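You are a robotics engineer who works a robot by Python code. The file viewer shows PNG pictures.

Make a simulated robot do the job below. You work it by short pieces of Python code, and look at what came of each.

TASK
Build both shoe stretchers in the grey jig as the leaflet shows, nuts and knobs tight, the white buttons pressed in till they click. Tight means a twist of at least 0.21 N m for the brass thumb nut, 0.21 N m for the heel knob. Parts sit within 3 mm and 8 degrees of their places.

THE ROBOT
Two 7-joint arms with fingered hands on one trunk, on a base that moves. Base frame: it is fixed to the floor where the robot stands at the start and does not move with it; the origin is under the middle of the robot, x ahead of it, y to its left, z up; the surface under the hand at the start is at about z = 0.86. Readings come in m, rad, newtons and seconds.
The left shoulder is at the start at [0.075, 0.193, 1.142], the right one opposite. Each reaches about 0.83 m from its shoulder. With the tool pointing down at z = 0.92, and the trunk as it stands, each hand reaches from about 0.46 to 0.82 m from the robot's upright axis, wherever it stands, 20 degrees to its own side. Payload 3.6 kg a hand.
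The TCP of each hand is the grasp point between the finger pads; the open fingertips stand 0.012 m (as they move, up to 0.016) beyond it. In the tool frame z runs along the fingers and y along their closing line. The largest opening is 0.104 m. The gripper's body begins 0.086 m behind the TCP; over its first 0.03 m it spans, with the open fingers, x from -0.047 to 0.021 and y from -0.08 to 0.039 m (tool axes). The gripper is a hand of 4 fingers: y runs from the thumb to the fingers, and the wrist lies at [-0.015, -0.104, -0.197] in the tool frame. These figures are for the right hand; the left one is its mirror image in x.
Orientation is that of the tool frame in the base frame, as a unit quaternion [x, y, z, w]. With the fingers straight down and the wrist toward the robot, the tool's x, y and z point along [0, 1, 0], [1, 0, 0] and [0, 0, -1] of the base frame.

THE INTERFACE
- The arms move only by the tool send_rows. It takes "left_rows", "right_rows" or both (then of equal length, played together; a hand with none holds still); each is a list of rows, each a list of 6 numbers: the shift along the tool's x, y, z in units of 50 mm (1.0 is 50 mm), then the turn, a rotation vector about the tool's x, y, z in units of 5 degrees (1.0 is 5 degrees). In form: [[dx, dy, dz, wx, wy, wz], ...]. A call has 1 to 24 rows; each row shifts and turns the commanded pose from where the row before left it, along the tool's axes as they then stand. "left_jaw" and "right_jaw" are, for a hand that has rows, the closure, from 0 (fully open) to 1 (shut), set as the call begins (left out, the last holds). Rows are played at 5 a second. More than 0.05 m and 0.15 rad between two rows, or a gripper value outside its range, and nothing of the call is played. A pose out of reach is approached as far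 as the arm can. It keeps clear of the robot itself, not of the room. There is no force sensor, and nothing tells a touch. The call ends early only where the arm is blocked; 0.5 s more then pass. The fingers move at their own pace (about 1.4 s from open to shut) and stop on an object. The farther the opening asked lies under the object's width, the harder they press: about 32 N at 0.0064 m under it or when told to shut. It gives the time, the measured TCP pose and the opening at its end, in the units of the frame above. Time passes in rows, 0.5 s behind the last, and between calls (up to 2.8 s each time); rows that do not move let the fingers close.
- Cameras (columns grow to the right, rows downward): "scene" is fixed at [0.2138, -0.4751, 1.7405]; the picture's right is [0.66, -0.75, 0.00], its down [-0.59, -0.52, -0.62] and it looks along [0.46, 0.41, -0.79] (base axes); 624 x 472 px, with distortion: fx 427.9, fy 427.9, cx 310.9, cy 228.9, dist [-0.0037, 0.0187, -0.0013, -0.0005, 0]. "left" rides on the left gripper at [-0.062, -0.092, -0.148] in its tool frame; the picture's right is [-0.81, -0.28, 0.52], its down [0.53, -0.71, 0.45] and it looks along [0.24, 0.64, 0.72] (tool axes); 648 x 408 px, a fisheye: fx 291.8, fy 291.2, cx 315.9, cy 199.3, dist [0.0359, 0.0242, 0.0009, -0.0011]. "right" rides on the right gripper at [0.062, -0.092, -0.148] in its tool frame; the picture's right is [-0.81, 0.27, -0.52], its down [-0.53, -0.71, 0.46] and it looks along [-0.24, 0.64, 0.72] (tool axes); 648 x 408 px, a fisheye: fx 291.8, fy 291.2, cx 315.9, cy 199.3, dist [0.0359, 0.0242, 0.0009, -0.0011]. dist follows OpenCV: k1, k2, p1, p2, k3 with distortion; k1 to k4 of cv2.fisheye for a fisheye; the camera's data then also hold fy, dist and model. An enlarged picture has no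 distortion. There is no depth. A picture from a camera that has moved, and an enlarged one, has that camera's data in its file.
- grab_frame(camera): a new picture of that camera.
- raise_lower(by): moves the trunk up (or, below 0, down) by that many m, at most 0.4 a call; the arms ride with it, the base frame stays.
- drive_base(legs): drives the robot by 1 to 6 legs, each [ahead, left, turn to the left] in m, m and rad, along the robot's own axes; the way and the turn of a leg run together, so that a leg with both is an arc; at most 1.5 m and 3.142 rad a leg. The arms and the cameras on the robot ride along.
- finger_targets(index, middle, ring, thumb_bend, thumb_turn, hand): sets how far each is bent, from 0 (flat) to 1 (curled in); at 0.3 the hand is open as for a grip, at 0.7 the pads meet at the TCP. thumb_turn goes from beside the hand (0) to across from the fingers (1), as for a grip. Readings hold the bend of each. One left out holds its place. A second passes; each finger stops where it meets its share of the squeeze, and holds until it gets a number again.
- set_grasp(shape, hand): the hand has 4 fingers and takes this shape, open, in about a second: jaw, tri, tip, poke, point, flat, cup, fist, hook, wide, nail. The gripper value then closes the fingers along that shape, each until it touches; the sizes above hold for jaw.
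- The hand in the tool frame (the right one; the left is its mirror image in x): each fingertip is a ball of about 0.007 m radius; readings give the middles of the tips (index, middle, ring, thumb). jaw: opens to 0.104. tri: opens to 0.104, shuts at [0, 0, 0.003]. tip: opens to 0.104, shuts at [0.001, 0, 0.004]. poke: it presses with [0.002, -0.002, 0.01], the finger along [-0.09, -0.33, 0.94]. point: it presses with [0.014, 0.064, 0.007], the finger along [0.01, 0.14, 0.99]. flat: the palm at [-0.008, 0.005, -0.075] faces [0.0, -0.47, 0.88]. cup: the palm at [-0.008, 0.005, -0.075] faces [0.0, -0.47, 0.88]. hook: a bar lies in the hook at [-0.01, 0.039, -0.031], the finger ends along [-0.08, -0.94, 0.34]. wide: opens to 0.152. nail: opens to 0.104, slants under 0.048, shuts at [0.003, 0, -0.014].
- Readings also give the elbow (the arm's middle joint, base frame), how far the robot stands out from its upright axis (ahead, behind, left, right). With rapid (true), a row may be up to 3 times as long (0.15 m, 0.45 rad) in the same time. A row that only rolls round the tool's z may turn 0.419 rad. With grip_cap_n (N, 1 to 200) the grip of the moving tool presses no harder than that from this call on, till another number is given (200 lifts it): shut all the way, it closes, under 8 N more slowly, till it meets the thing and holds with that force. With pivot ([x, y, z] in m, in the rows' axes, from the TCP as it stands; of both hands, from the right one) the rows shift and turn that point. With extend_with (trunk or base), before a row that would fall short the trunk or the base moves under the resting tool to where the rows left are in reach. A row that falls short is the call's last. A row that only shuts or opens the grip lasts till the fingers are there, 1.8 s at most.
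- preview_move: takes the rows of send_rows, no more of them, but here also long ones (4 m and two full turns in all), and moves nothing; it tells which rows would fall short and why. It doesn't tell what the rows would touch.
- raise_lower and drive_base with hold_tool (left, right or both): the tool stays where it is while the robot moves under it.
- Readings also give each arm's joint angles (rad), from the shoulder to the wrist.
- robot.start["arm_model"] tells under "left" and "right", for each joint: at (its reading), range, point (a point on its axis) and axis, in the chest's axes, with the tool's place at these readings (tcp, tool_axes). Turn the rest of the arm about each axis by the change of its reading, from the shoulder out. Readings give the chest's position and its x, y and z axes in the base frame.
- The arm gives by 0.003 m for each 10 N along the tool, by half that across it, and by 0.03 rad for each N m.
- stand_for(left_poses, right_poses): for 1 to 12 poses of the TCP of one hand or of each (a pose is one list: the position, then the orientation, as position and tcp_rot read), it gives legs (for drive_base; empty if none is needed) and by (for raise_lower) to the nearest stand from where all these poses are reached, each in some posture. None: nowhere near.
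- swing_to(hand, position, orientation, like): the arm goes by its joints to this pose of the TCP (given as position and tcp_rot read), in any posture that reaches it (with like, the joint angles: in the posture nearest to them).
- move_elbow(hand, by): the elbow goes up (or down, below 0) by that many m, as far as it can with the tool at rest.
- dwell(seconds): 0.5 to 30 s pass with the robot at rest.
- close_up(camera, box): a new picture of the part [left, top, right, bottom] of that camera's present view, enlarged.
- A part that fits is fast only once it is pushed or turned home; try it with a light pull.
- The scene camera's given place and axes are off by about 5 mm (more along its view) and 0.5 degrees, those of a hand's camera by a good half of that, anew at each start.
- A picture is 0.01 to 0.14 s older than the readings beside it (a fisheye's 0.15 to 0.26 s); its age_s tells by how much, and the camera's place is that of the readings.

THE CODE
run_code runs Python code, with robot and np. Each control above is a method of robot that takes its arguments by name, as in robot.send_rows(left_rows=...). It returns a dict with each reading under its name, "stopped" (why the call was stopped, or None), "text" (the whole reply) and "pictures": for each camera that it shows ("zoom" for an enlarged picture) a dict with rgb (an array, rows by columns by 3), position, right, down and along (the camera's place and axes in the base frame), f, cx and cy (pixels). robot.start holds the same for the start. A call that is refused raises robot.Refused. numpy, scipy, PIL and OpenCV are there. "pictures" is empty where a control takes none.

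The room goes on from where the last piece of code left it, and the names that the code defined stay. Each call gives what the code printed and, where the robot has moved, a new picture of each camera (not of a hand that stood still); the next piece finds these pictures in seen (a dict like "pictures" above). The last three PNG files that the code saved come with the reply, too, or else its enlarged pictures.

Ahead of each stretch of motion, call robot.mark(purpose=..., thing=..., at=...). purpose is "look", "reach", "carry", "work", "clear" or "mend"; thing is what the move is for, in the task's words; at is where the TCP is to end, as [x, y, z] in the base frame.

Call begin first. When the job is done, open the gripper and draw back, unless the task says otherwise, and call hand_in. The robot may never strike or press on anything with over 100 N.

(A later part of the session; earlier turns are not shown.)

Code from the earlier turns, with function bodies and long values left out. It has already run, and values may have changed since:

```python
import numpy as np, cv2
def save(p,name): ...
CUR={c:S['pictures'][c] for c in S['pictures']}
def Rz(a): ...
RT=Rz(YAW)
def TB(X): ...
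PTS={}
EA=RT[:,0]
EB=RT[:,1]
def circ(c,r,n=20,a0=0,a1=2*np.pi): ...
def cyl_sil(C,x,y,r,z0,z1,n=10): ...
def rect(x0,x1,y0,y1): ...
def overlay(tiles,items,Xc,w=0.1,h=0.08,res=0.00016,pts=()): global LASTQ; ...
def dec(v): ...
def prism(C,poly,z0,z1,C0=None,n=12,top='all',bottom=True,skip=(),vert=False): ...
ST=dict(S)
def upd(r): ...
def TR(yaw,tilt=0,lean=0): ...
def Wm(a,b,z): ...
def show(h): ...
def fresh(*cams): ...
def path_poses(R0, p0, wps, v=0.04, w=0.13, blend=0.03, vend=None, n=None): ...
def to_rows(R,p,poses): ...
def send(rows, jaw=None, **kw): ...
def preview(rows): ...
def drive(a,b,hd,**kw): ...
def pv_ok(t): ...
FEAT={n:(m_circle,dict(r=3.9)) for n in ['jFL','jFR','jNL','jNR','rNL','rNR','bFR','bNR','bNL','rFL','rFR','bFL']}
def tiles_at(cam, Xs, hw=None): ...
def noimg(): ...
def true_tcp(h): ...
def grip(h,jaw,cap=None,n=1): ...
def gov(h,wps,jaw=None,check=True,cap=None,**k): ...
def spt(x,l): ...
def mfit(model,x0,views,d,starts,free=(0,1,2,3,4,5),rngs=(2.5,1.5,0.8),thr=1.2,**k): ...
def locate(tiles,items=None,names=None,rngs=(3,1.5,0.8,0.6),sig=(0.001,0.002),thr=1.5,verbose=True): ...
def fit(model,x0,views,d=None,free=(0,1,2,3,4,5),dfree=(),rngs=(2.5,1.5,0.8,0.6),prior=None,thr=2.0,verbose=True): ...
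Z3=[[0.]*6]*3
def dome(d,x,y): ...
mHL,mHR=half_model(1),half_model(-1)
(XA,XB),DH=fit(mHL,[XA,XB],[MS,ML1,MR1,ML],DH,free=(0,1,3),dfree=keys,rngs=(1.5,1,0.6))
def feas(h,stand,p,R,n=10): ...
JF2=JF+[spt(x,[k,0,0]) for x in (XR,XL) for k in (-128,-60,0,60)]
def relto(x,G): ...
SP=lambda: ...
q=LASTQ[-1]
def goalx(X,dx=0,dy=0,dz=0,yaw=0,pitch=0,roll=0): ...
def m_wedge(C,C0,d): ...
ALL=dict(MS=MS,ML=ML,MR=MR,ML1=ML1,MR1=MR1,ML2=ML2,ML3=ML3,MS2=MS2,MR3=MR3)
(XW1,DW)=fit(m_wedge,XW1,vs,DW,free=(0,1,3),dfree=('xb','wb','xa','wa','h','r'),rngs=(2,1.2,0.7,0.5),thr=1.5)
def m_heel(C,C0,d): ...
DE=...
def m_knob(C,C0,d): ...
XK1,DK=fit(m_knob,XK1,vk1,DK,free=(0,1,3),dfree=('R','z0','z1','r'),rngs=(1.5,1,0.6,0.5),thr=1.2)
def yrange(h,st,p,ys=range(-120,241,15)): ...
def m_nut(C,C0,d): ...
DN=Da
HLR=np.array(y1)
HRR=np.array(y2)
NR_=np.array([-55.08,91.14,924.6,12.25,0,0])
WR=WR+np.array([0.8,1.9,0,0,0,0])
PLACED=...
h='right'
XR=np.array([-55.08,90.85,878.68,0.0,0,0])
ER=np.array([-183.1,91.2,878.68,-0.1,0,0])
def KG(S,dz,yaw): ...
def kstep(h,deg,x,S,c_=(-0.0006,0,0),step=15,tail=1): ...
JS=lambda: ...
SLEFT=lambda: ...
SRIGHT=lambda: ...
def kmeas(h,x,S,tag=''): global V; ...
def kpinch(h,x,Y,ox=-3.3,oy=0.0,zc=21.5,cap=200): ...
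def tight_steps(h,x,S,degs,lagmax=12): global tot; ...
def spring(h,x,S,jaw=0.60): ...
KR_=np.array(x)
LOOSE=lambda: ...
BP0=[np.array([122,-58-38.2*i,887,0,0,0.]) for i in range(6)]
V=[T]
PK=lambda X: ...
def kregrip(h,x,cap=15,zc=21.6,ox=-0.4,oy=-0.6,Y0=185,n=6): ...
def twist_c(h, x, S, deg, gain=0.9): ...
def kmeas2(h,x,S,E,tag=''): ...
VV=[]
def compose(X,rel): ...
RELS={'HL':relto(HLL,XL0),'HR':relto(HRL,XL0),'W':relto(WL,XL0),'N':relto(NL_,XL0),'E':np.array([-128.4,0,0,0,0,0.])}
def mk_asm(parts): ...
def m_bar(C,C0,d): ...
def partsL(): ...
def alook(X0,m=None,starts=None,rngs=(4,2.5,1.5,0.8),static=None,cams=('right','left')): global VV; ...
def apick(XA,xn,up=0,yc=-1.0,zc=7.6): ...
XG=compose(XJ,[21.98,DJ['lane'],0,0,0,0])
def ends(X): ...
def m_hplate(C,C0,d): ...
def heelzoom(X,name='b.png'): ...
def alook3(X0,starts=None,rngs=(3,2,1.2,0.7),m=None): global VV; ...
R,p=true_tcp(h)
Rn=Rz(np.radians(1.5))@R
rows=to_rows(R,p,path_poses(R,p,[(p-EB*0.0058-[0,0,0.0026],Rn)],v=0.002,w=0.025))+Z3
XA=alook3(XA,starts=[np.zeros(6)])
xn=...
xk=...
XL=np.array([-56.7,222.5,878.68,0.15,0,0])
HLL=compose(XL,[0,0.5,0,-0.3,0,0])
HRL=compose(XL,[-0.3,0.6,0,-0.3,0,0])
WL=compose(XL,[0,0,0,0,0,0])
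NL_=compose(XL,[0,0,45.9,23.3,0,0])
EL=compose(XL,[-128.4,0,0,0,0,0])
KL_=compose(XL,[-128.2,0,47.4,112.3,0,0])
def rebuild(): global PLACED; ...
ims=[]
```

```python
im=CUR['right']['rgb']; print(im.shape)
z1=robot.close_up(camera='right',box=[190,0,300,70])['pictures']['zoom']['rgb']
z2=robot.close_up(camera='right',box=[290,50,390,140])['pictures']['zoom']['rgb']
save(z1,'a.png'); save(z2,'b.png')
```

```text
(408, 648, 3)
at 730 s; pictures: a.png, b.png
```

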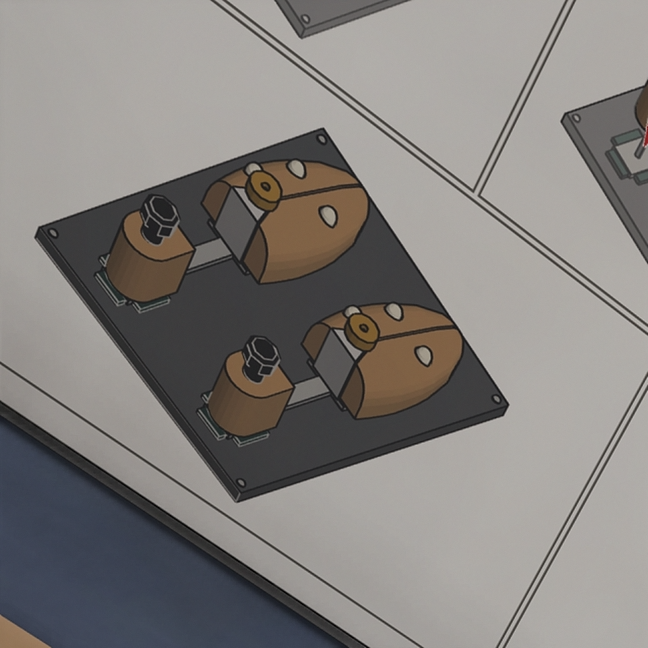

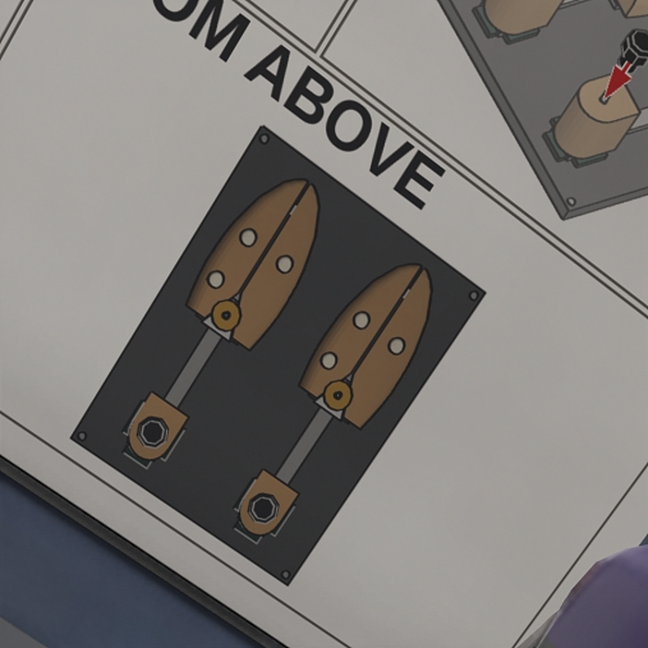

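```python
z1=robot.close_up(camera='scene',box=[250,20,360,150])['pictures']['zoom']['rgb']; save(z1,'a.png')
def m_btn(C,C0,d):
    # silhouette of a surface of revolution: cylinder r x hc, then an elliptic dome to height h
    r,hc,hh=d['r'],d['hc'],d['h']; az=dec(np.arctan2(C[1],C[0])); el=dec(np.arctan2(C[2]-hc,np.hypot(C[0],C[1])))
    L=[circ([0,0,0],r,16,az-1.45,az+1.45)]
    if el<1.1: L+=cyl_sil(C,0,0,r,0.4,hc-0.4,4)
    S=np.array([r,r,hh-hc]); Cs=(C-[0,0,hc])/S; dn=Cs/np.linalg.norm(Cs); e1=np.cross(dn,[0,0,1.]); e1/=np.linalg.norm(e1); e2=np.cross(e1,dn); k=1/np.linalg.norm(Cs)
    t=np.linspace(0.1,np.pi-0.1,18)[:,None]; L.append((dn*k+np.sqrt(1-k*k)*(np.cos(t)*e1+np.sin(t)*e2))*S+[0,0,hc])
    return L
DB={'r':7.5,'hc':4.8,'h':10.6}
B0=np.array([[122,-58-38.2*i,882,0,0,0.] for i in range(6)])
vs=[ALL[k] for k in ('K2b','MR3','MR4','ML2','K2')]
Bf,DB=fit(m_btn,B0[2:5],vs,DB,free=(0,1,2),dfree=('r','hc','h'),rngs=(2.5,1.5,0.8,0.6),thr=1.5)
Bs=np.array([fit(m_btn,b,vs,DB,free=(0,1,2),rngs=(2.5,1.5,0.8,0.6),thr=1.5) for b in B0])
save(np.vstack([np.hstack([overlay(T,[(m_btn,Bs[i],DB)],spt(Bs[i],[0,0,3]),0.03,0.03,0.0001) for i in (0,2,3,5)]) for T in vs[:4]]),'b.png'); print(DH)
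```

```text
fit [[123.39, -133.96, 883.57, 0.0, 0.0, 0.0], [123.55, -172.15, 883.51, 0.0, 0.0, 0.0], [123.31, -210.28, 883.6, 0.0, 0.0, 0.0]] {'r': 7.47, 'hc': 4.13, 'h': 10.44} ['40/42 in, med 0.05', '28/42 in, med 0.22', '12/34 in, med 0.41', '33/42 in, med 0.08', '38/42 in, med 0.10', '40/42 in, med 0.06', '38/42 in, med 0.13', '12/42 in, med 0.44', '36/42 in, med 0.07', '42/42 in, med 0.12', '0/42 in, med 9.00', '40/42 in, med 0.08', '41/42 in, med 0.07', '9/42 in, med 0.39', '30/42 in, med 0.25']
fit [[122.98, -58.17, 883.37, 0.0, 0.0, 0.0]] {} ['3/42 in, med 0.38', '39/42 in, med 0.08', '34/34 in, med 0.10', '29/42 in, med 0.19', '0/42 in, med 9.00']
fit [[123.3, -96.12, 883.41, 0.0, 0.0, 0.0]] {} ['22/42 in, med 0.26', '38/42 in, med 0.09', '9/34 in, med 0.34', '36/42 in, med 0.11', '8/42 in, med 0.38']
fit [[123.39, -133.96, 883.57, 0.0, 0.0, 0.0]] {} ['40/42 in, med 0.05', '28/42 in, med 0.22', '13/34 in, med 0.41', '32/42 in, med 0.07', '38/42 in, med 0.11']
fit [[123.54, -172.15, 883.52, 0.0, 0.0, 0.0]] {} ['40/42 in, med 0.06', '37/42 in, med 0.13', '13/42 in, med 0.43', '36/42 in, med 0.06', '42/42 in, med 0.12']
fit [[123.31, -210.28, 883.59, 0.0, 0.0, 0.0]] {} ['0/42 in, med 9.00', '40/42 in, med 0.07', '41/42 in, med 0.07', '9/42 in, med 0.38', '28/42 in, med 0.26']
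fit [[123.41, -248.43, 883.49, 0.0, 0.0, 0.0]] {} ['0/42 in, med 9.00', '39/42 in, med 0.06', '41/42 in, med 0.05', '0/42 in, med 9.00', '0/42 in, med 9.00']
{'g': np.float64(0.8682133376248864), 'xn': np.float64(24.081730179222703), 'yr': np.float64(15.946115500820632), 'xr': np.float64(-14.004472761179501), 'xt': np.float64(137.04605108259506), 'n': np.float64(3.3087098812433204), 'fx': 68.2, 'fy': 21, 'fz': np.float64(26.177347677061544), 'rx': np.float64(21.049687332426256), 'ry': np.float64(26.071174292988342), 'rz': np.float64(32.26997208437704), 'hr': np.float64(2.7424175454288062), 'pr': np.float64(8.102608112738066), 'w0': np.float64(37.07195137999687), 'h0': np.float64(41.704671159463146), 'w1': np.float64(40.577031121272015), 'h1': np.float64(39.96525867309329), 'w2': np.float64(42.25957546649868), 'h2': np.float64(38.56632527463458), 'w3': np.float64(43.112471181587495), 'h3': np.float64(36.50349373523242), 'w4': np.float64(42.12165571301994), 'h4': np.float64(33.170461684425625), 'w5': np.float64(39.667795567520855), 'h5': np.float64(30.290781299421276), 'w6': np.float64(32.36397143465076), 'h6': np.float64(25.922566035489766), 'w7': np.float64(20.39948506071983), 'h7': np.float64(19.939162410658074), 'w8': np.float64(10.457896294105653), 'h8': np.float64(14.660485566713218), 'w9': np.float64(7.5775310714857635), 'h9': np.float64(9.658532329332264)}
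at 730 s; pictures: a.png, b.png
```

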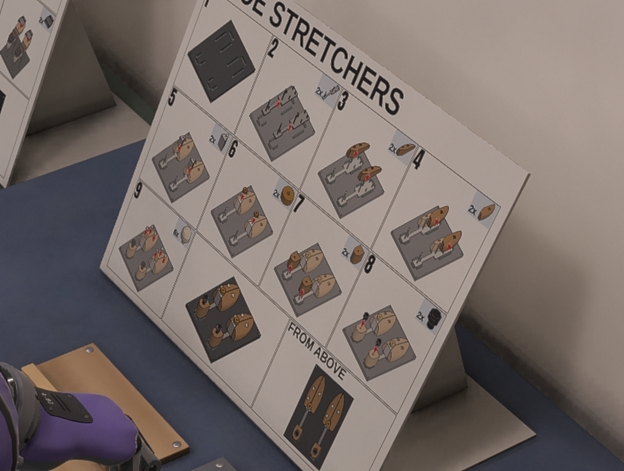

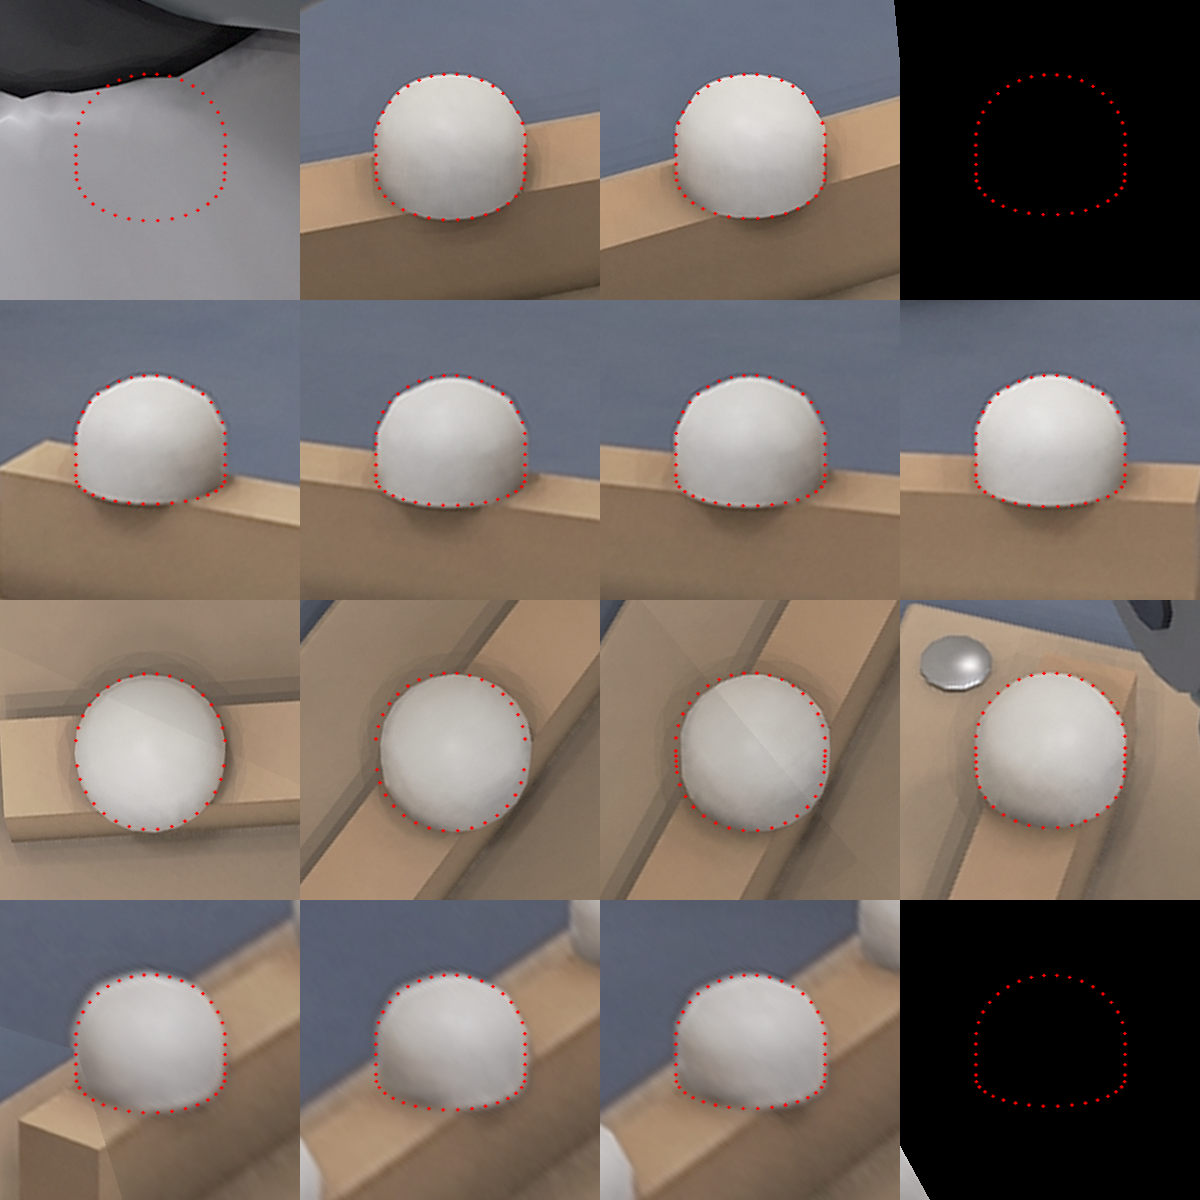

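```python
Bs[:,2]=883.5; Bs[:,0]=[123.1,123.25,123.35,123.4,123.4,123.4]
def pockets():
    return {'RRf':compose(HRR,[DH['fx'],-DH['fy'],DH['fz'],0,0,0]),'RLf':compose(HLR,[DH['fx'],DH['fy'],DH['fz'],0,0,0]),'RLr':compose(HLR,[DH['rx'],DH['ry'],DH['rz'],0,0,0]),
            'LRf':compose(HRL,[DH['fx'],-DH['fy'],DH['fz'],0,0,0]),'LLf':compose(HLL,[DH['fx'],DH['fy'],DH['fz'],0,0,0]),'LLr':compose(HLL,[DH['rx'],DH['ry'],DH['rz'],0,0,0])}
PKs=pockets(); print({k:np.round(v[:3],1).tolist() for k,v in PKs.items()})
print({k:ST[k] for k in ST if 'stand' in k or 'out' in k or 'ahead' in k}); print([k for k in ST])
for st in ((-600,195,0),(-570,195,0),(-540,195,0),(-560,150,0),(-535,130,0)):
    print(st,[ (None if (q:=feas(h,st,p,TR(0))) is None else float(q[3])) for p in (spt(Bs[0],[0,0,0]),spt(Bs[5],[0,0,-8]),spt(Bs[5],[0,0,50]),spt(PKs['LLf'],[0,0,0]),spt(PKs['LLr'],[0,0,0]),spt(PKs['RRf'],[0,0,0]))],yrange(h,st,spt(Bs[5],[0,0,0])),yrange(h,st,spt(PKs['LLf'],[0,0,0])))
for k in ('f','r'):
    c=np.array([DH[k+'x'],DH[k+'y']]); print(k,[ (int(a),round(float(dome(DH,c[0]+13*np.cos(np.radians(a)),c[1]+13*np.sin(np.radians(a)))-DH[k+'z']),1)) for a in range(0,360,30)],'centre',dome(DH,*c)-DH[k+'z'])
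Rl,pl=true_tcp('left'); print(np.round(TB(pl)*1000),np.round(TB(CUR['left']['position'])*1000),np.round(RT.T@CUR['left']['along'],2),np.round(RT.T@Rl,2))
print(np.round(TB(Wm(0,0,0))*1000)); print({k:np.round(TB(v)*1000).tolist() for k,v in PTS.items() if k[0] in 'b'})
noimg()
```

```text
{'RRf': [13.5, 70.2, 904.8], 'RLf': [12.8, 112.0, 904.8], 'RLr': [-34.4, 117.3, 910.9], 'LRf': [11.1, 201.9, 904.9], 'LLf': [11.6, 243.8, 904.9], 'LLr': [-35.6, 249.0, 910.9]}
{'stands out': [0.666, 0.266, 0.559, 0.311], "left joints allow a turn about the tool's z of": [2.967, -2.793], "right joints allow a turn about the tool's z of": [1.396, -1.92]}
['stopped', 'text', 'time', 'left_position', 'left_tcp_rot', 'left_width', 'left_shape', 'left_bend', 'left_fingertips', 'left_joint angles', 'left_elbow', 'right_position', 'right_tcp_rot', 'right_width', 'right_shape', 'right_bend', 'right_fingertips', 'right_joint angles', 'right_elbow', 'trunk travel left (down, up)', 'robot x, y, heading', 'stands out', 'chest position', 'chest axes', 'pictures', 'arm_model', "left joints allow a turn about the tool's z of", "right joints allow a turn about the tool's z of"]
(-600, 195, 0) [1.02, None, None, 1.45, 1.65, 1.71] None [-70, 105]
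(-570, 195, 0) [1.24, 0.71, 0.77, 1.59, 1.77, 1.85] None [-80, 125]
(-540, 195, 0) [1.42, 0.99, 1.02, 1.72, 1.89, 1.98] None [-95, 145]
(-560, 150, 0) [1.33, 1.0, 1.04, 1.51, 1.69, 1.85] None [-65, 120]
(-535, 130, 0) [1.48, 1.23, 1.26, 1.55, 1.72, 1.94] [-100, 50] [-60, 130]
f [(0, 1.7), (30, -0.1), (60, -1.8), (90, -1.8), (120, 1.0), (150, 4.2), (180, 6.2), (210, 6.6), (240, 6.1), (270, 5.1), (300, 4.0), (330, 3.0)] centre 3.9846720027558753
r [(0, 2.2), (30, -0.6), (60, -4.7), (90, -7.5), (120, -4.8), (150, 0.5), (180, 4.3), (210, 6.0), (240, 6.2), (270, 5.8), (300, 4.9), (330, 3.8)] centre 3.493210470640541
[-169.  452.  999.] [-289.  471. 1138.] [ 0.7  -0.27 -0.66] [[ 0.64  0.76  0.07]
 [ 0.77 -0.64 -0.05]
 [ 0.    0.09 -1.  ]]
[0. 0. 0.]
{'b1': [119.0, -60.0, 893.0], 'b6': [119.0, -250.0, 893.0], 'bFR': [74.0, 325.0, 870.0], 'bNL': [-211.0, 478.0, 870.0], 'bNR': [-211.0, 324.0, 870.0], 'bFL': [73.0, 479.0, 870.0]}
at 730 s; pictures: z.png
```

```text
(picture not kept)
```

```python
R,p=true_tcp(h)
gov(h,[(p+[0,0,0.02],R),(p+[0,0,0.05]-EB*0.01,TR(0))],v=0.02,w=0.05,blend=0.01)
robot.mark(purpose='reach',thing='white button',at=[float(v) for v in spt(Bs[0],[0,0,0])])
r=upd(robot.set_grasp(shape='nail',hand='right')); print(ST[h+'_fingertips'],ST[h+'_width'],ST[h+'_bend'])
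r=drive(-540,185,0); print(r['stopped'])
R,p=true_tcp(h); print(np.round(TB(p)*1000))
rows=to_rows(R,p,path_poses(R,p,[(p-EB*0.04+EA*0.008,TR(0))],v=0.012))+Z3
send({h:rows},{h:1-0.025/0.104},grip_cap_n=5); fresh(); show(h); print(ST[h+'_fingertips'])
R,p=true_tcp(h)
ims=[]
for cam in ('left','right','scene'):
    T=tiles_at(cam,[p,p+R@[0,0.02,-0.02],p+R@[0,-0.02,-0.02],p+R@[0,0,-0.04]])
    ims.append(overlay(T,[],p+R@[0,0,-0.02],0.09,0.09,0.00015,pts=[p]+[p+R@np.array(t) for t in ST[h+'_fingertips']]))
save(np.hstack(ims),'a.png')
```

```text
right tcp [-56.8 211.9 984.7] yaw,tilt,side [ 0.02 -0.2   0.3 ] w 0.0348 bend [0.56, 0.56, 0.95, 0.56, 1.0] q [2.477, 0.262, -1.97, 1.552, 1.302, -1.112, 1.414] t 731.8
[[0.0026, 0.0567, 0.003], [-0.0088, -0.0045, -0.0434], [-0.0254, -0.0064, -0.0562], [0.0002, -0.0593, 0.0018]] 0.0965 [0.31, 0.91, 0.95, 0.35, 0.98]
base [-543.7  185.6    0.4] chest [0.3196, 0.2971, 1.1542]
None
[-57. 214. 985.]
right tcp [ 73.  161.2 984.6] yaw,tilt,side [-0.14  0.02 -0.16] w 0.0256 bend [0.72, 0.94, 0.96, 0.5, 1.0] q [2.478, 0.363, -1.977, 1.595, 1.279, -1.1, 1.358] t 737.1
[[0.0038, 0.0189, -0.0145], [-0.0089, -0.0044, -0.0482], [-0.0254, -0.0064, -0.0562], [0.0021, -0.0215, -0.0159]]
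at 737 s; pictures: scene, right, left, a.png
```

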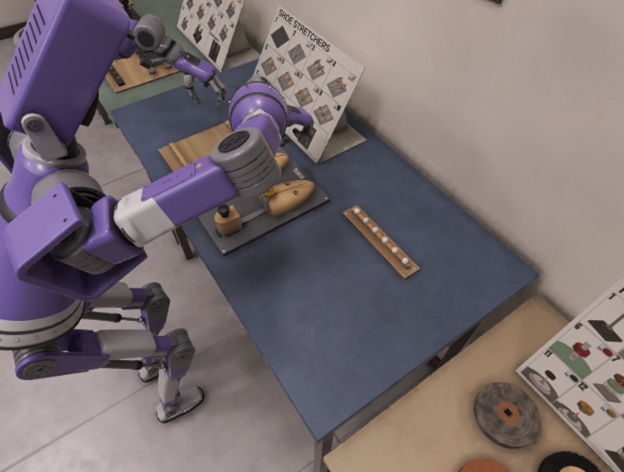

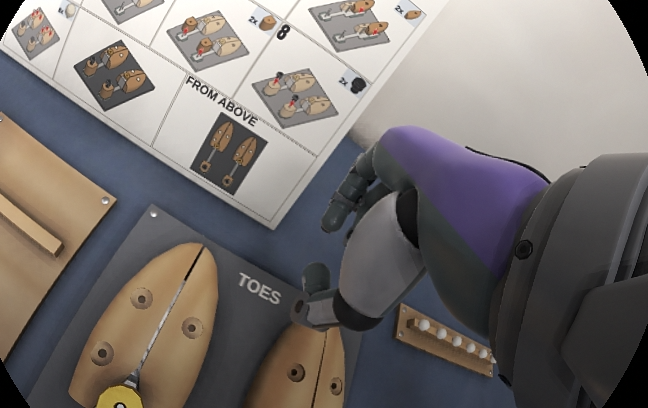

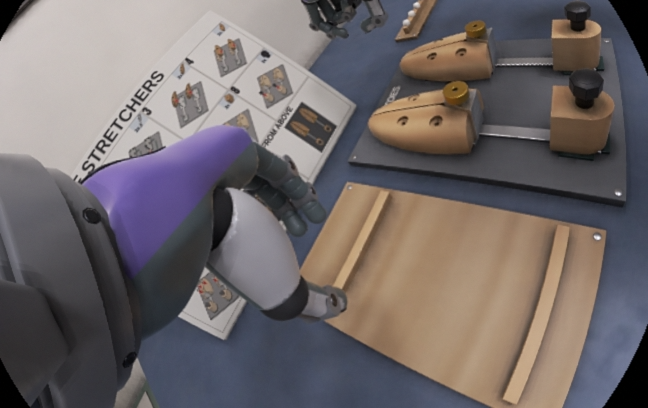

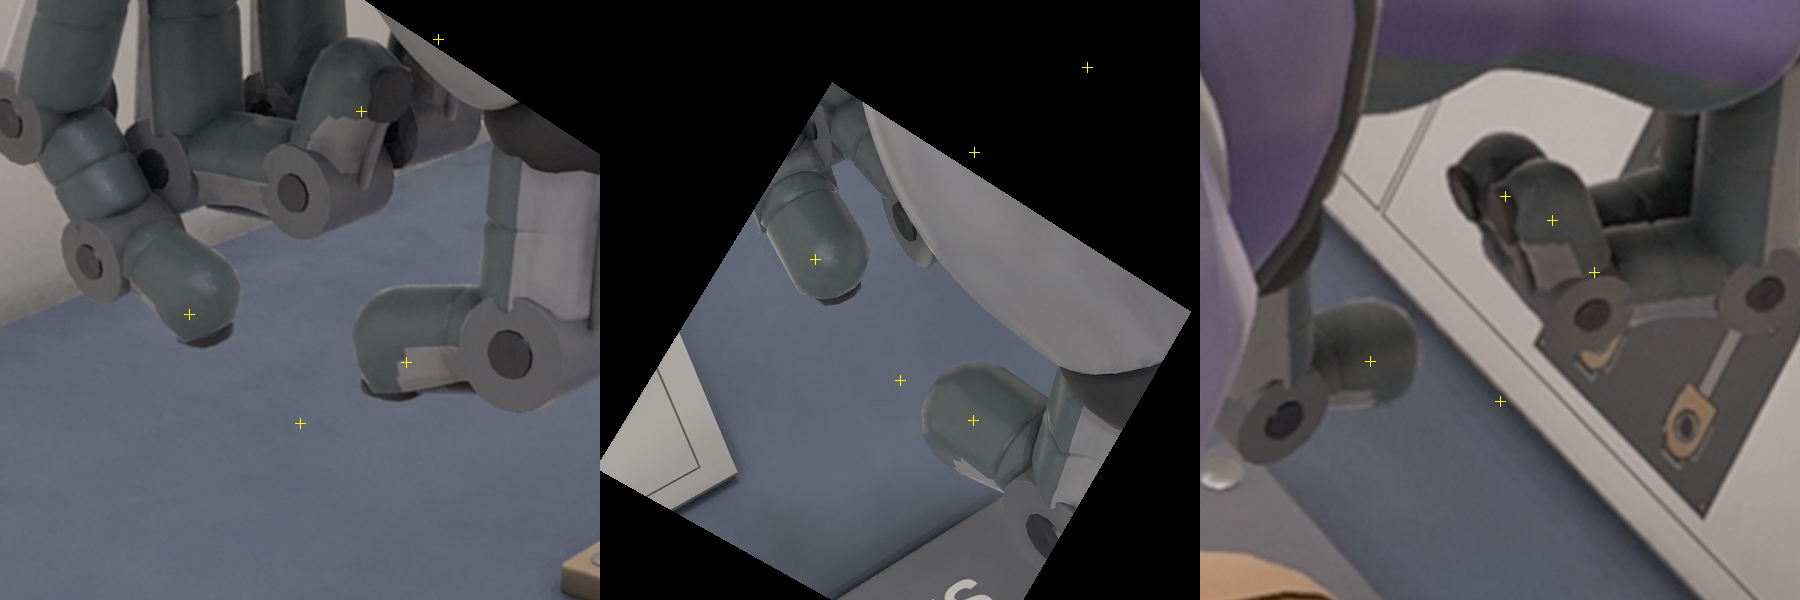

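```python
NAMES=[n for n in FEAT if n[0] in 'jr']
fresh(); VV=[]
for cam in ('right','left'):
    T=tiles_at(cam,[spt(v,[0,0,0]) for v in PKs.values()]+list(JF2)+[spt(X,[dx,dy,10]) for X in (XL,XR) for dx,dy in ((120,0),(0,35),(0,-35),(60,40),(60,-40))]+[spt(b,[0,0,0]) for b in Bs[[0,3,5]]])
    locate(T,JS()+[(m_btn,b,DB) for b in Bs],NAMES,rngs=(5,3,1.5,0.8,0.6)); VV.append(T)
VV.append(tiles_at('scene',[spt(v,[0,0,0]) for v in PKs.values()]))
ALL['B0']=VV
for nm,mod in (('HLL',mHL),('HRL',mHR),('HLR',mHL),('HRR',mHR)):
    x0=globals()[nm]; x_=mfit(mod,x0,VV[:2],DH,[np.zeros(6)],free=(0,1,3),rngs=(2,1.2,0.7)); print(nm,np.round(x_-x0,2)); globals()[nm]=x_
rebuild(); PKs=pockets()
def m_hole(C,C0,d): return [circ([0,0,0],DH['hr'],20)]
save(np.vstack([np.hstack([overlay(T,[(m_hole,v,{})],spt(v,[0,0,1]),0.024,0.024,0.00008) for v in PKs.values()]) for T in VV]),'a.png')
z1=robot.close_up(camera='right',box=[50,0,90,25])['pictures']['zoom']['rgb']; save(z1,'b.png')
```

```text
locate r262 [-0.4 -1.1 -0.   1.5 -0.8 -2.5] 333/403 in true tcp [ 74.  162.2 985.5]
locate l179 [ 0.9  1.4  2.2  1.1 -0.9 -0.1] 367/568 in true tcp [-44.5 440.8 997.7]
fit [[-55.96, 222.41, 878.68, 0.36, 0.0, 0.0]] {} ['118/144 in, med 0.13', '207/214 in, med 0.08']
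HLL [ 0.74 -0.59  0.    0.51  0.    0.  ]
fit [[-56.73, 222.05, 878.68, 0.27, 0.0, 0.0]] {} ['87/106 in, med 0.08', '87/158 in, med 0.10']
HRL [ 0.27 -1.05  0.    0.42  0.    0.  ]
fit [[-55.5, 90.64, 878.63, -0.66, -0.01, 0.06]] {} ['86/192 in, med 0.14', '159/178 in, med 0.09']
HLR [ 0.   -0.72  0.   -0.42  0.    0.  ]
fit [[-55.0, 90.14, 878.85, 0.15, 0.11, 0.28]] {} ['68/154 in, med 0.10', '67/158 in, med 0.08']
HRR [-0.   -0.43  0.   -0.46  0.    0.  ]
at 737 s; pictures: a.png, b.png
```

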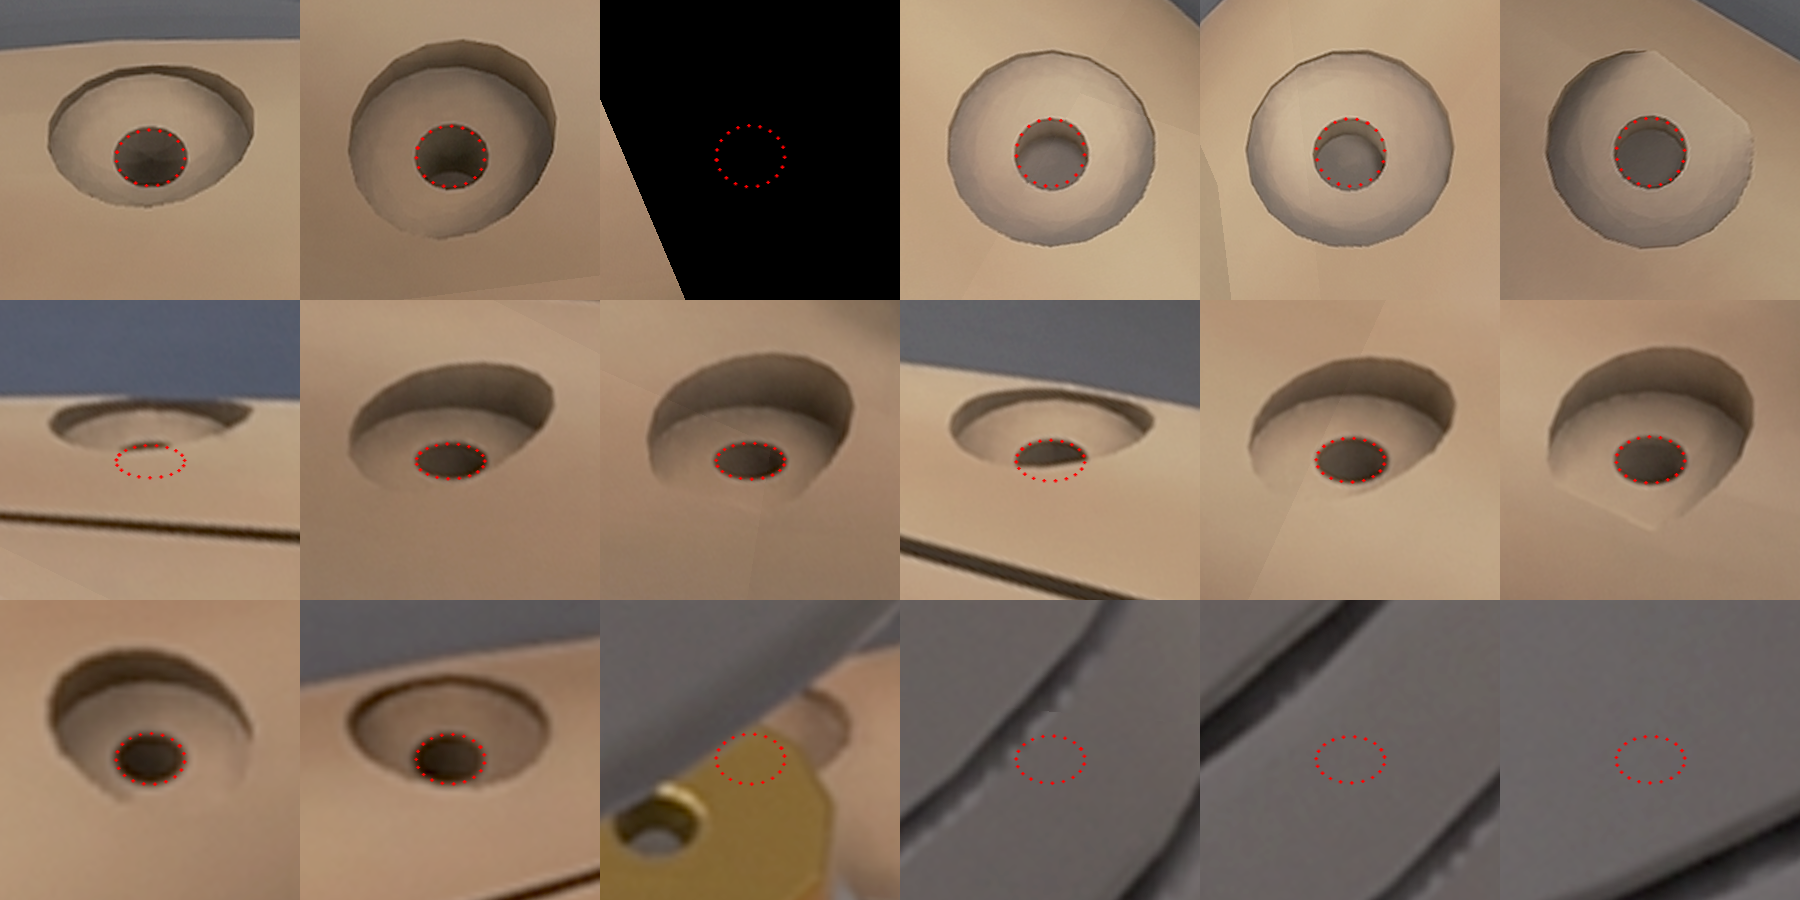

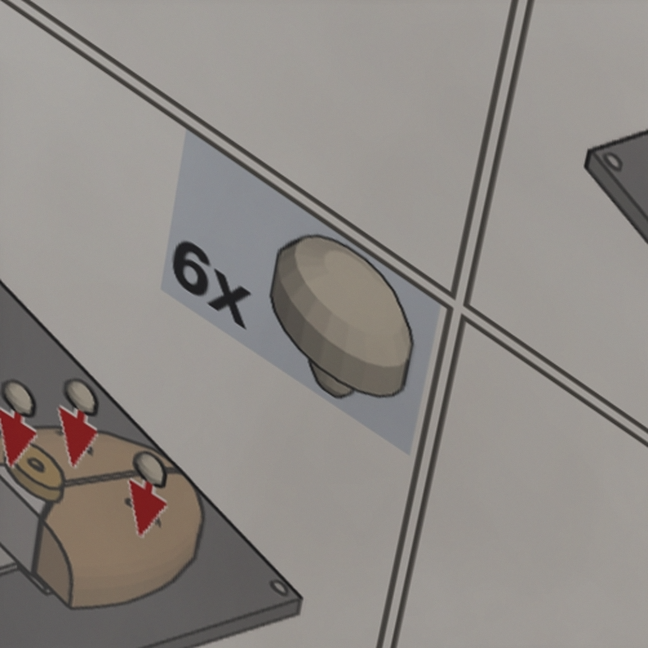

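```python
PIN=np.array([0.0030,-0.0011,-0.0070])
def bpick(b,up=0,yaw=0): R=TR(yaw); return spt(b,[0,0,up])-R@PIN,R
def blook(b,others=('scene',),free=(0,1),rest=(),rngs=(2.5,1.5,0.8,0.6)):
    global V
    fresh(h,*others); pts=[spt(b,[0,0,4]),spt(b,[12,0,8]),spt(b,[-12,0,8])]; V=[]
    for cam in (h,)+tuple(others):
        T=tiles_at(cam,pts+([] if cam=='scene' else [spt(c,[0,0,4]) for c in rest]+list(JF2)+RKP+[spt(XR,[100,-20,15]),spt(XR,[20,-30,15])]))
        if T and cam!='scene': locate(T,SP()+RACK()+[(m_btn,c,DB) for c in rest],NAMES,rngs=(4,2.5,1.5,0.8,0.6))
        if T: V.append(T)
    y=mfit(m_btn,b,V[:1],DB,[np.zeros(6)],free=free,rngs=rngs,thr=1.5); R,p=true_tcp(h)
    print('button in tool',np.round((R.T@(spt(y,[0,0,0])-p)-PIN)*1000,1),'moved',np.round(y[:3]-b[:3],1),ST[h+'_fingertips'][0],ST[h+'_fingertips'][3])
    save(np.hstack([overlay(v,[(m_btn,y,DB)],spt(y,[0,0,6]),0.07,0.06,0.00012) for v in V]),'a.png'); return y
# rack model from the stored views
def m_rack(C,C0,d):
    return prism(C,rect(-d['w'],d['w'],-d['l'],d['l']),-d['h'],0,n=[4,40,4,40],top='all')+prism(C,rect(-d['W'],d['W'],-d['L'],d['L']),-21.7,-d['h'],n=[10,40,10,40],top='all')
DK_={'w':5.,'l':110.,'h':13.7,'W':21.,'L':126.}; XRK=np.array([123.3,-153.2,883.5,0.08,0,0])
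vs=[ALL[k] for k in ('K2b','MR3','MR4','ML2','K2')]+[ALL['B0'][0]]
XRK,DRK=fit(m_rack,XRK,vs,DK_,free=(0,1,2,3),dfree=('w','l','h','W','L'),rngs=(5,3,1.5,0.8,0.6),thr=1.5)
RACK=lambda: [(m_rack,XRK,DRK)]; RKP=[spt(XRK,[dx,dy,-10]) for dx in (-18,18) for dy in (-120,-60,0,60,120)]
save(np.vstack([overlay(T,RACK(),spt(XRK,[0,30,-5]),0.3,0.1,0.0002) for T in (ALL['MR3'],ALL['K2'],ALL['B0'][0])]),'b.png')
p1,R1=bpick(Bs[0],up=15); R0,p0=true_tcp(h)
pb=np.array([*(p1[:2]+0.15*(p0[:2]-p1[:2])),0.935])
rows=to_rows(R0,p0,path_poses(R0,p0,[(pb,R1),(p1,R1)],v=0.035,w=0.1,blend=0.02,vend=0.006))+Z3[:2]
assert pv_ok(preview({h:rows})); send({h:rows}); fresh(h); show(h)
y=blook(Bs[0],others=('left','scene'),rest=Bs[1:])
```

```text
fit [[123.28, -153.06, 883.38, 0.27, 0.0, 0.0]] {'w': 4.77, 'l': 109.96, 'h': 14.17, 'W': 25.02, 'L': 125.29} ['89/268 in, med 0.16', '154/268 in, med 0.18', '135/228 in, med 0.17', '120/282 in, med 0.16', '115/268 in, med 0.16', '182/282 in, med 0.18']
right tcp [127.9 -62.2 891.3] yaw,tilt,side [-0.14 -0.18  0.14] w 0.0256 bend [0.71, 0.93, 0.95, 0.5, 1.0] q [2.295, 0.756, -2.093, 1.41, 1.279, -0.735, 0.883] t 739.6
locate r263 [-0.4 -0.9  0.7  2.1 -0.8 -1.8] 448/520 in true tcp [126.9 -60.5 891.3]
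locate l179 [ 1.1  1.2  1.8  1.2 -2.2  1.6] 1492/2477 in true tcp [-44.6 440.8 998.1]
fit [[122.92, -58.04, 883.5, 0.0, 0.0, 0.0]] {} ['26/42 in, med 0.04']
button in tool [-0.6 -2.8 14.8] moved [-0.2  0.1  0. ] [0.0029, 0.0195, -0.0141] [0.002, -0.0214, -0.0152]
at 740 s; pictures: scene, right, b.png, a.png
```

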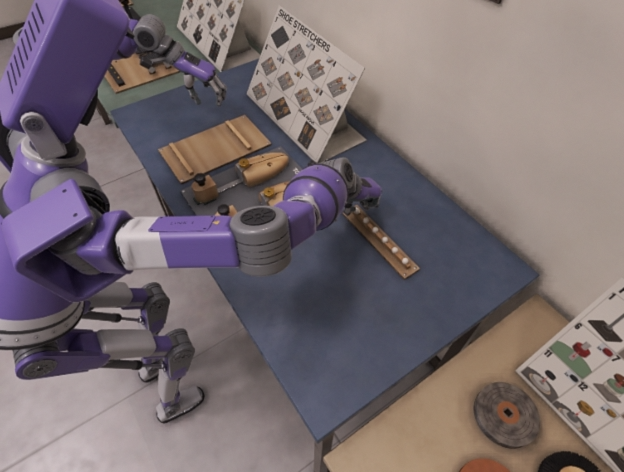

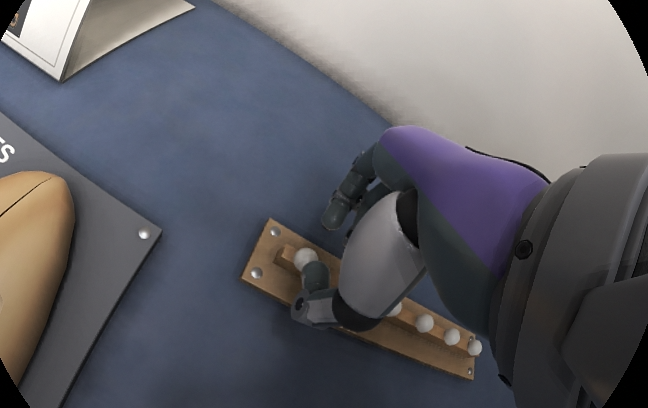

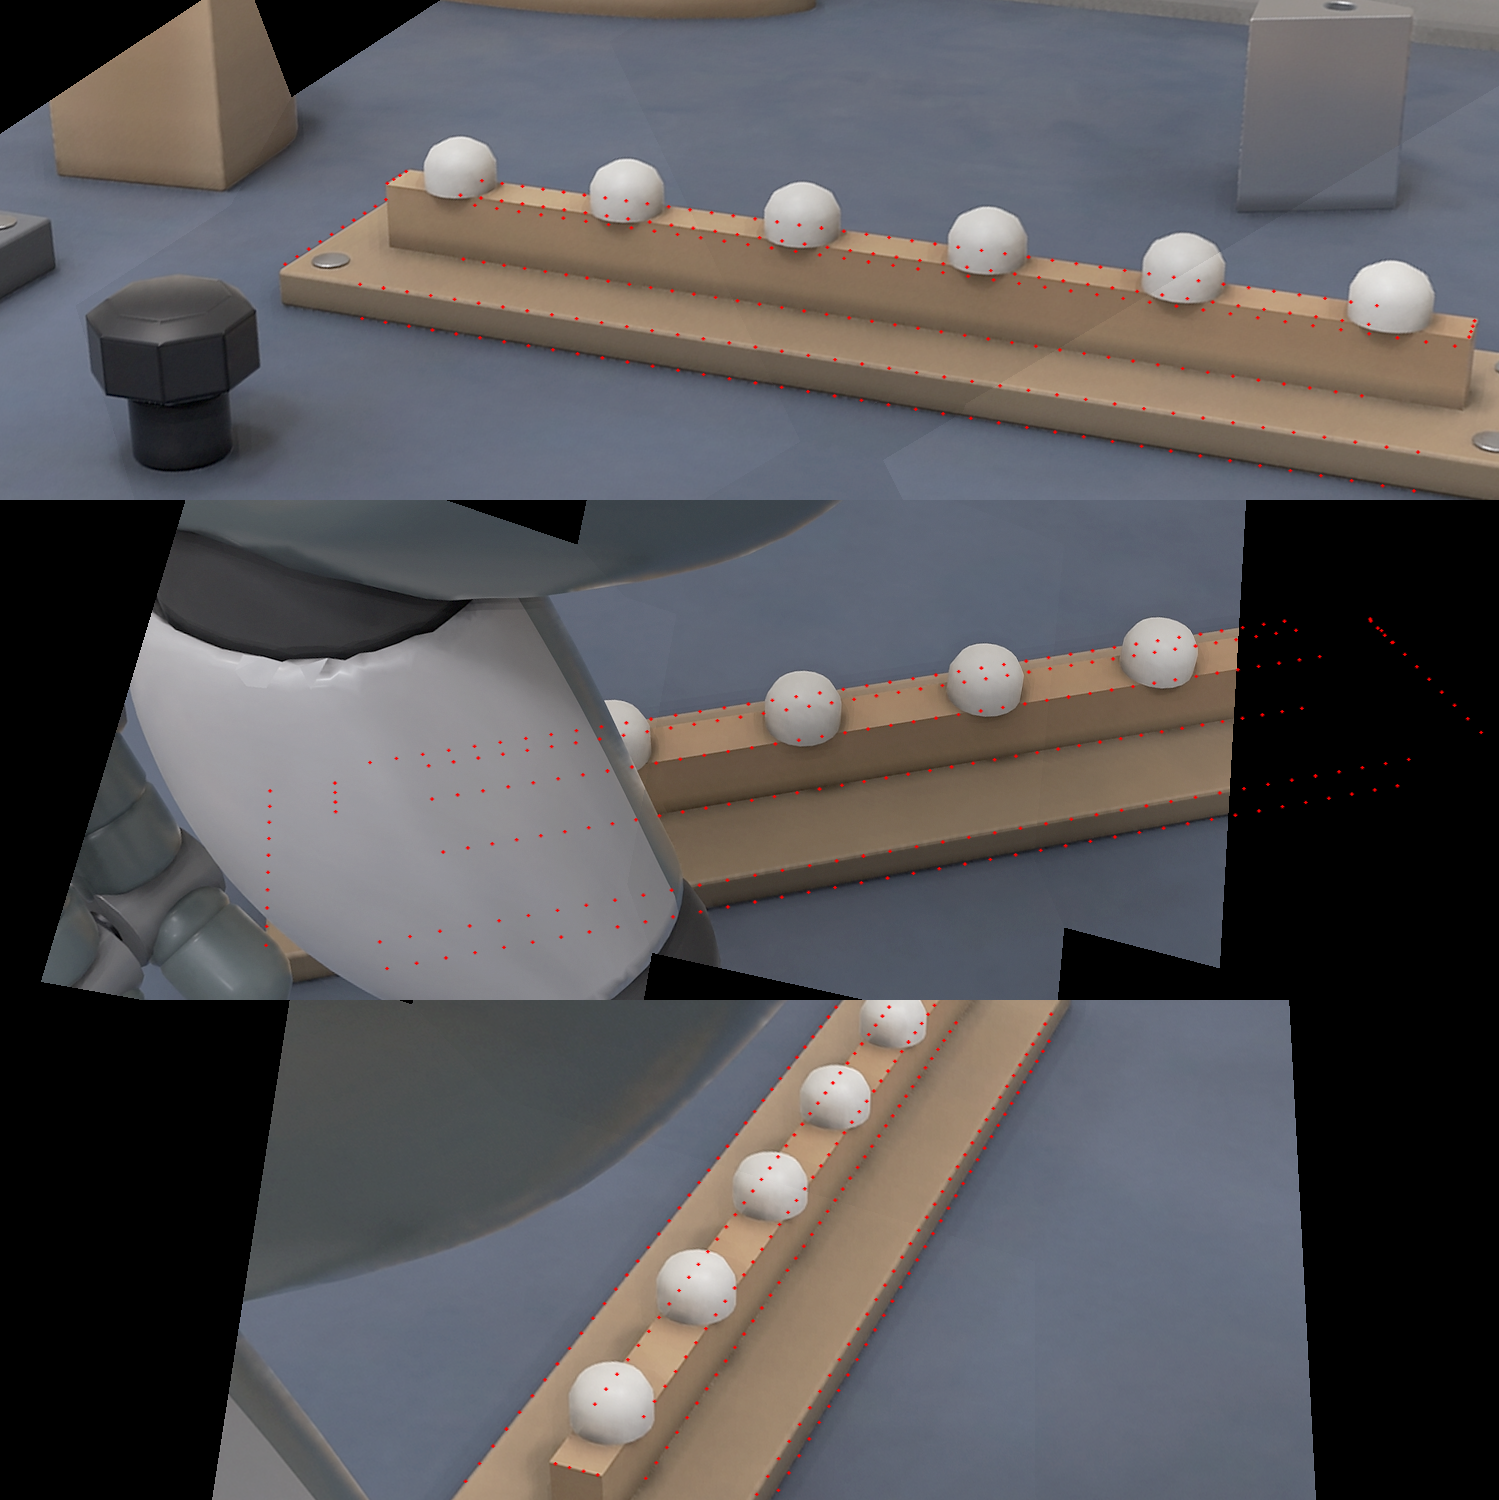

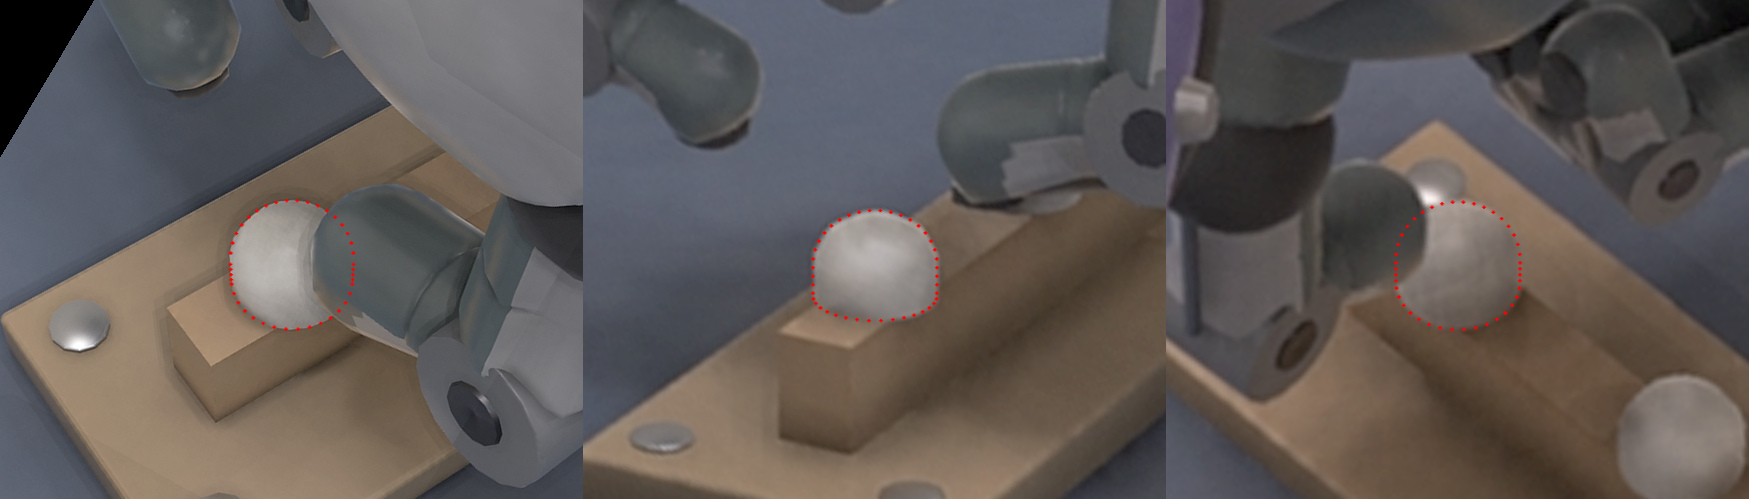

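```python
gov(h,[bpick(y,up=12),bpick(y,up=0.8)],v=0.006,vend=0.003,blend=0.003)
y=blook(y,others=('left','scene'),rest=Bs[1:])
R,p=true_tcp(h); tp=[p+R@np.array(ST[h+'_fingertips'][i]) for i in (0,3)]
print([np.round(RT.T@(t-spt(y,[0,0,0]))*1000,1) for t in tp])
pts_=tp+[spt(y,[dx,0,dz]) for dx in (-14,14) for dz in (0,5)]
save(np.hstack([overlay(v,[(m_btn,y,DB)],spt(y,[0,0,4]),0.06,0.045,0.00007,pts=pts_) for v in V[:2]]),'b.png')
```

```text
right tcp [122.8 -63.3 876.2] yaw,tilt,side [-0.14  0.09 -0.07] w 0.0256 bend [0.71, 0.93, 0.95, 0.5, 1.0] q [2.269, 0.763, -2.098, 1.429, 1.216, -0.714, 0.932] t 740.8
locate r264 [ 0.5 -1.6  0.6  2.4 -0.1 -2.8] 371/475 in true tcp [123.6 -61.2 877.6]
locate l180 [ 1.1  1.2  1.7  1.2 -2.4  1.6] 1503/2520 in true tcp [-44.7 440.9 998.2]
fit [[122.96, -58.04, 883.5, 0.0, 0.0, 0.0]] {} ['36/42 in, med 0.04']
button in tool [0.2 0.5 1.1] moved [0. 0. 0.] [0.0029, 0.0195, -0.0141] [0.002, -0.0214, -0.0152]
[array([20.1, -0.3,  8.3]), array([-20.8,  -1.2,   9.2])]
at 741 s; pictures: scene, right, a.png, b.png
```

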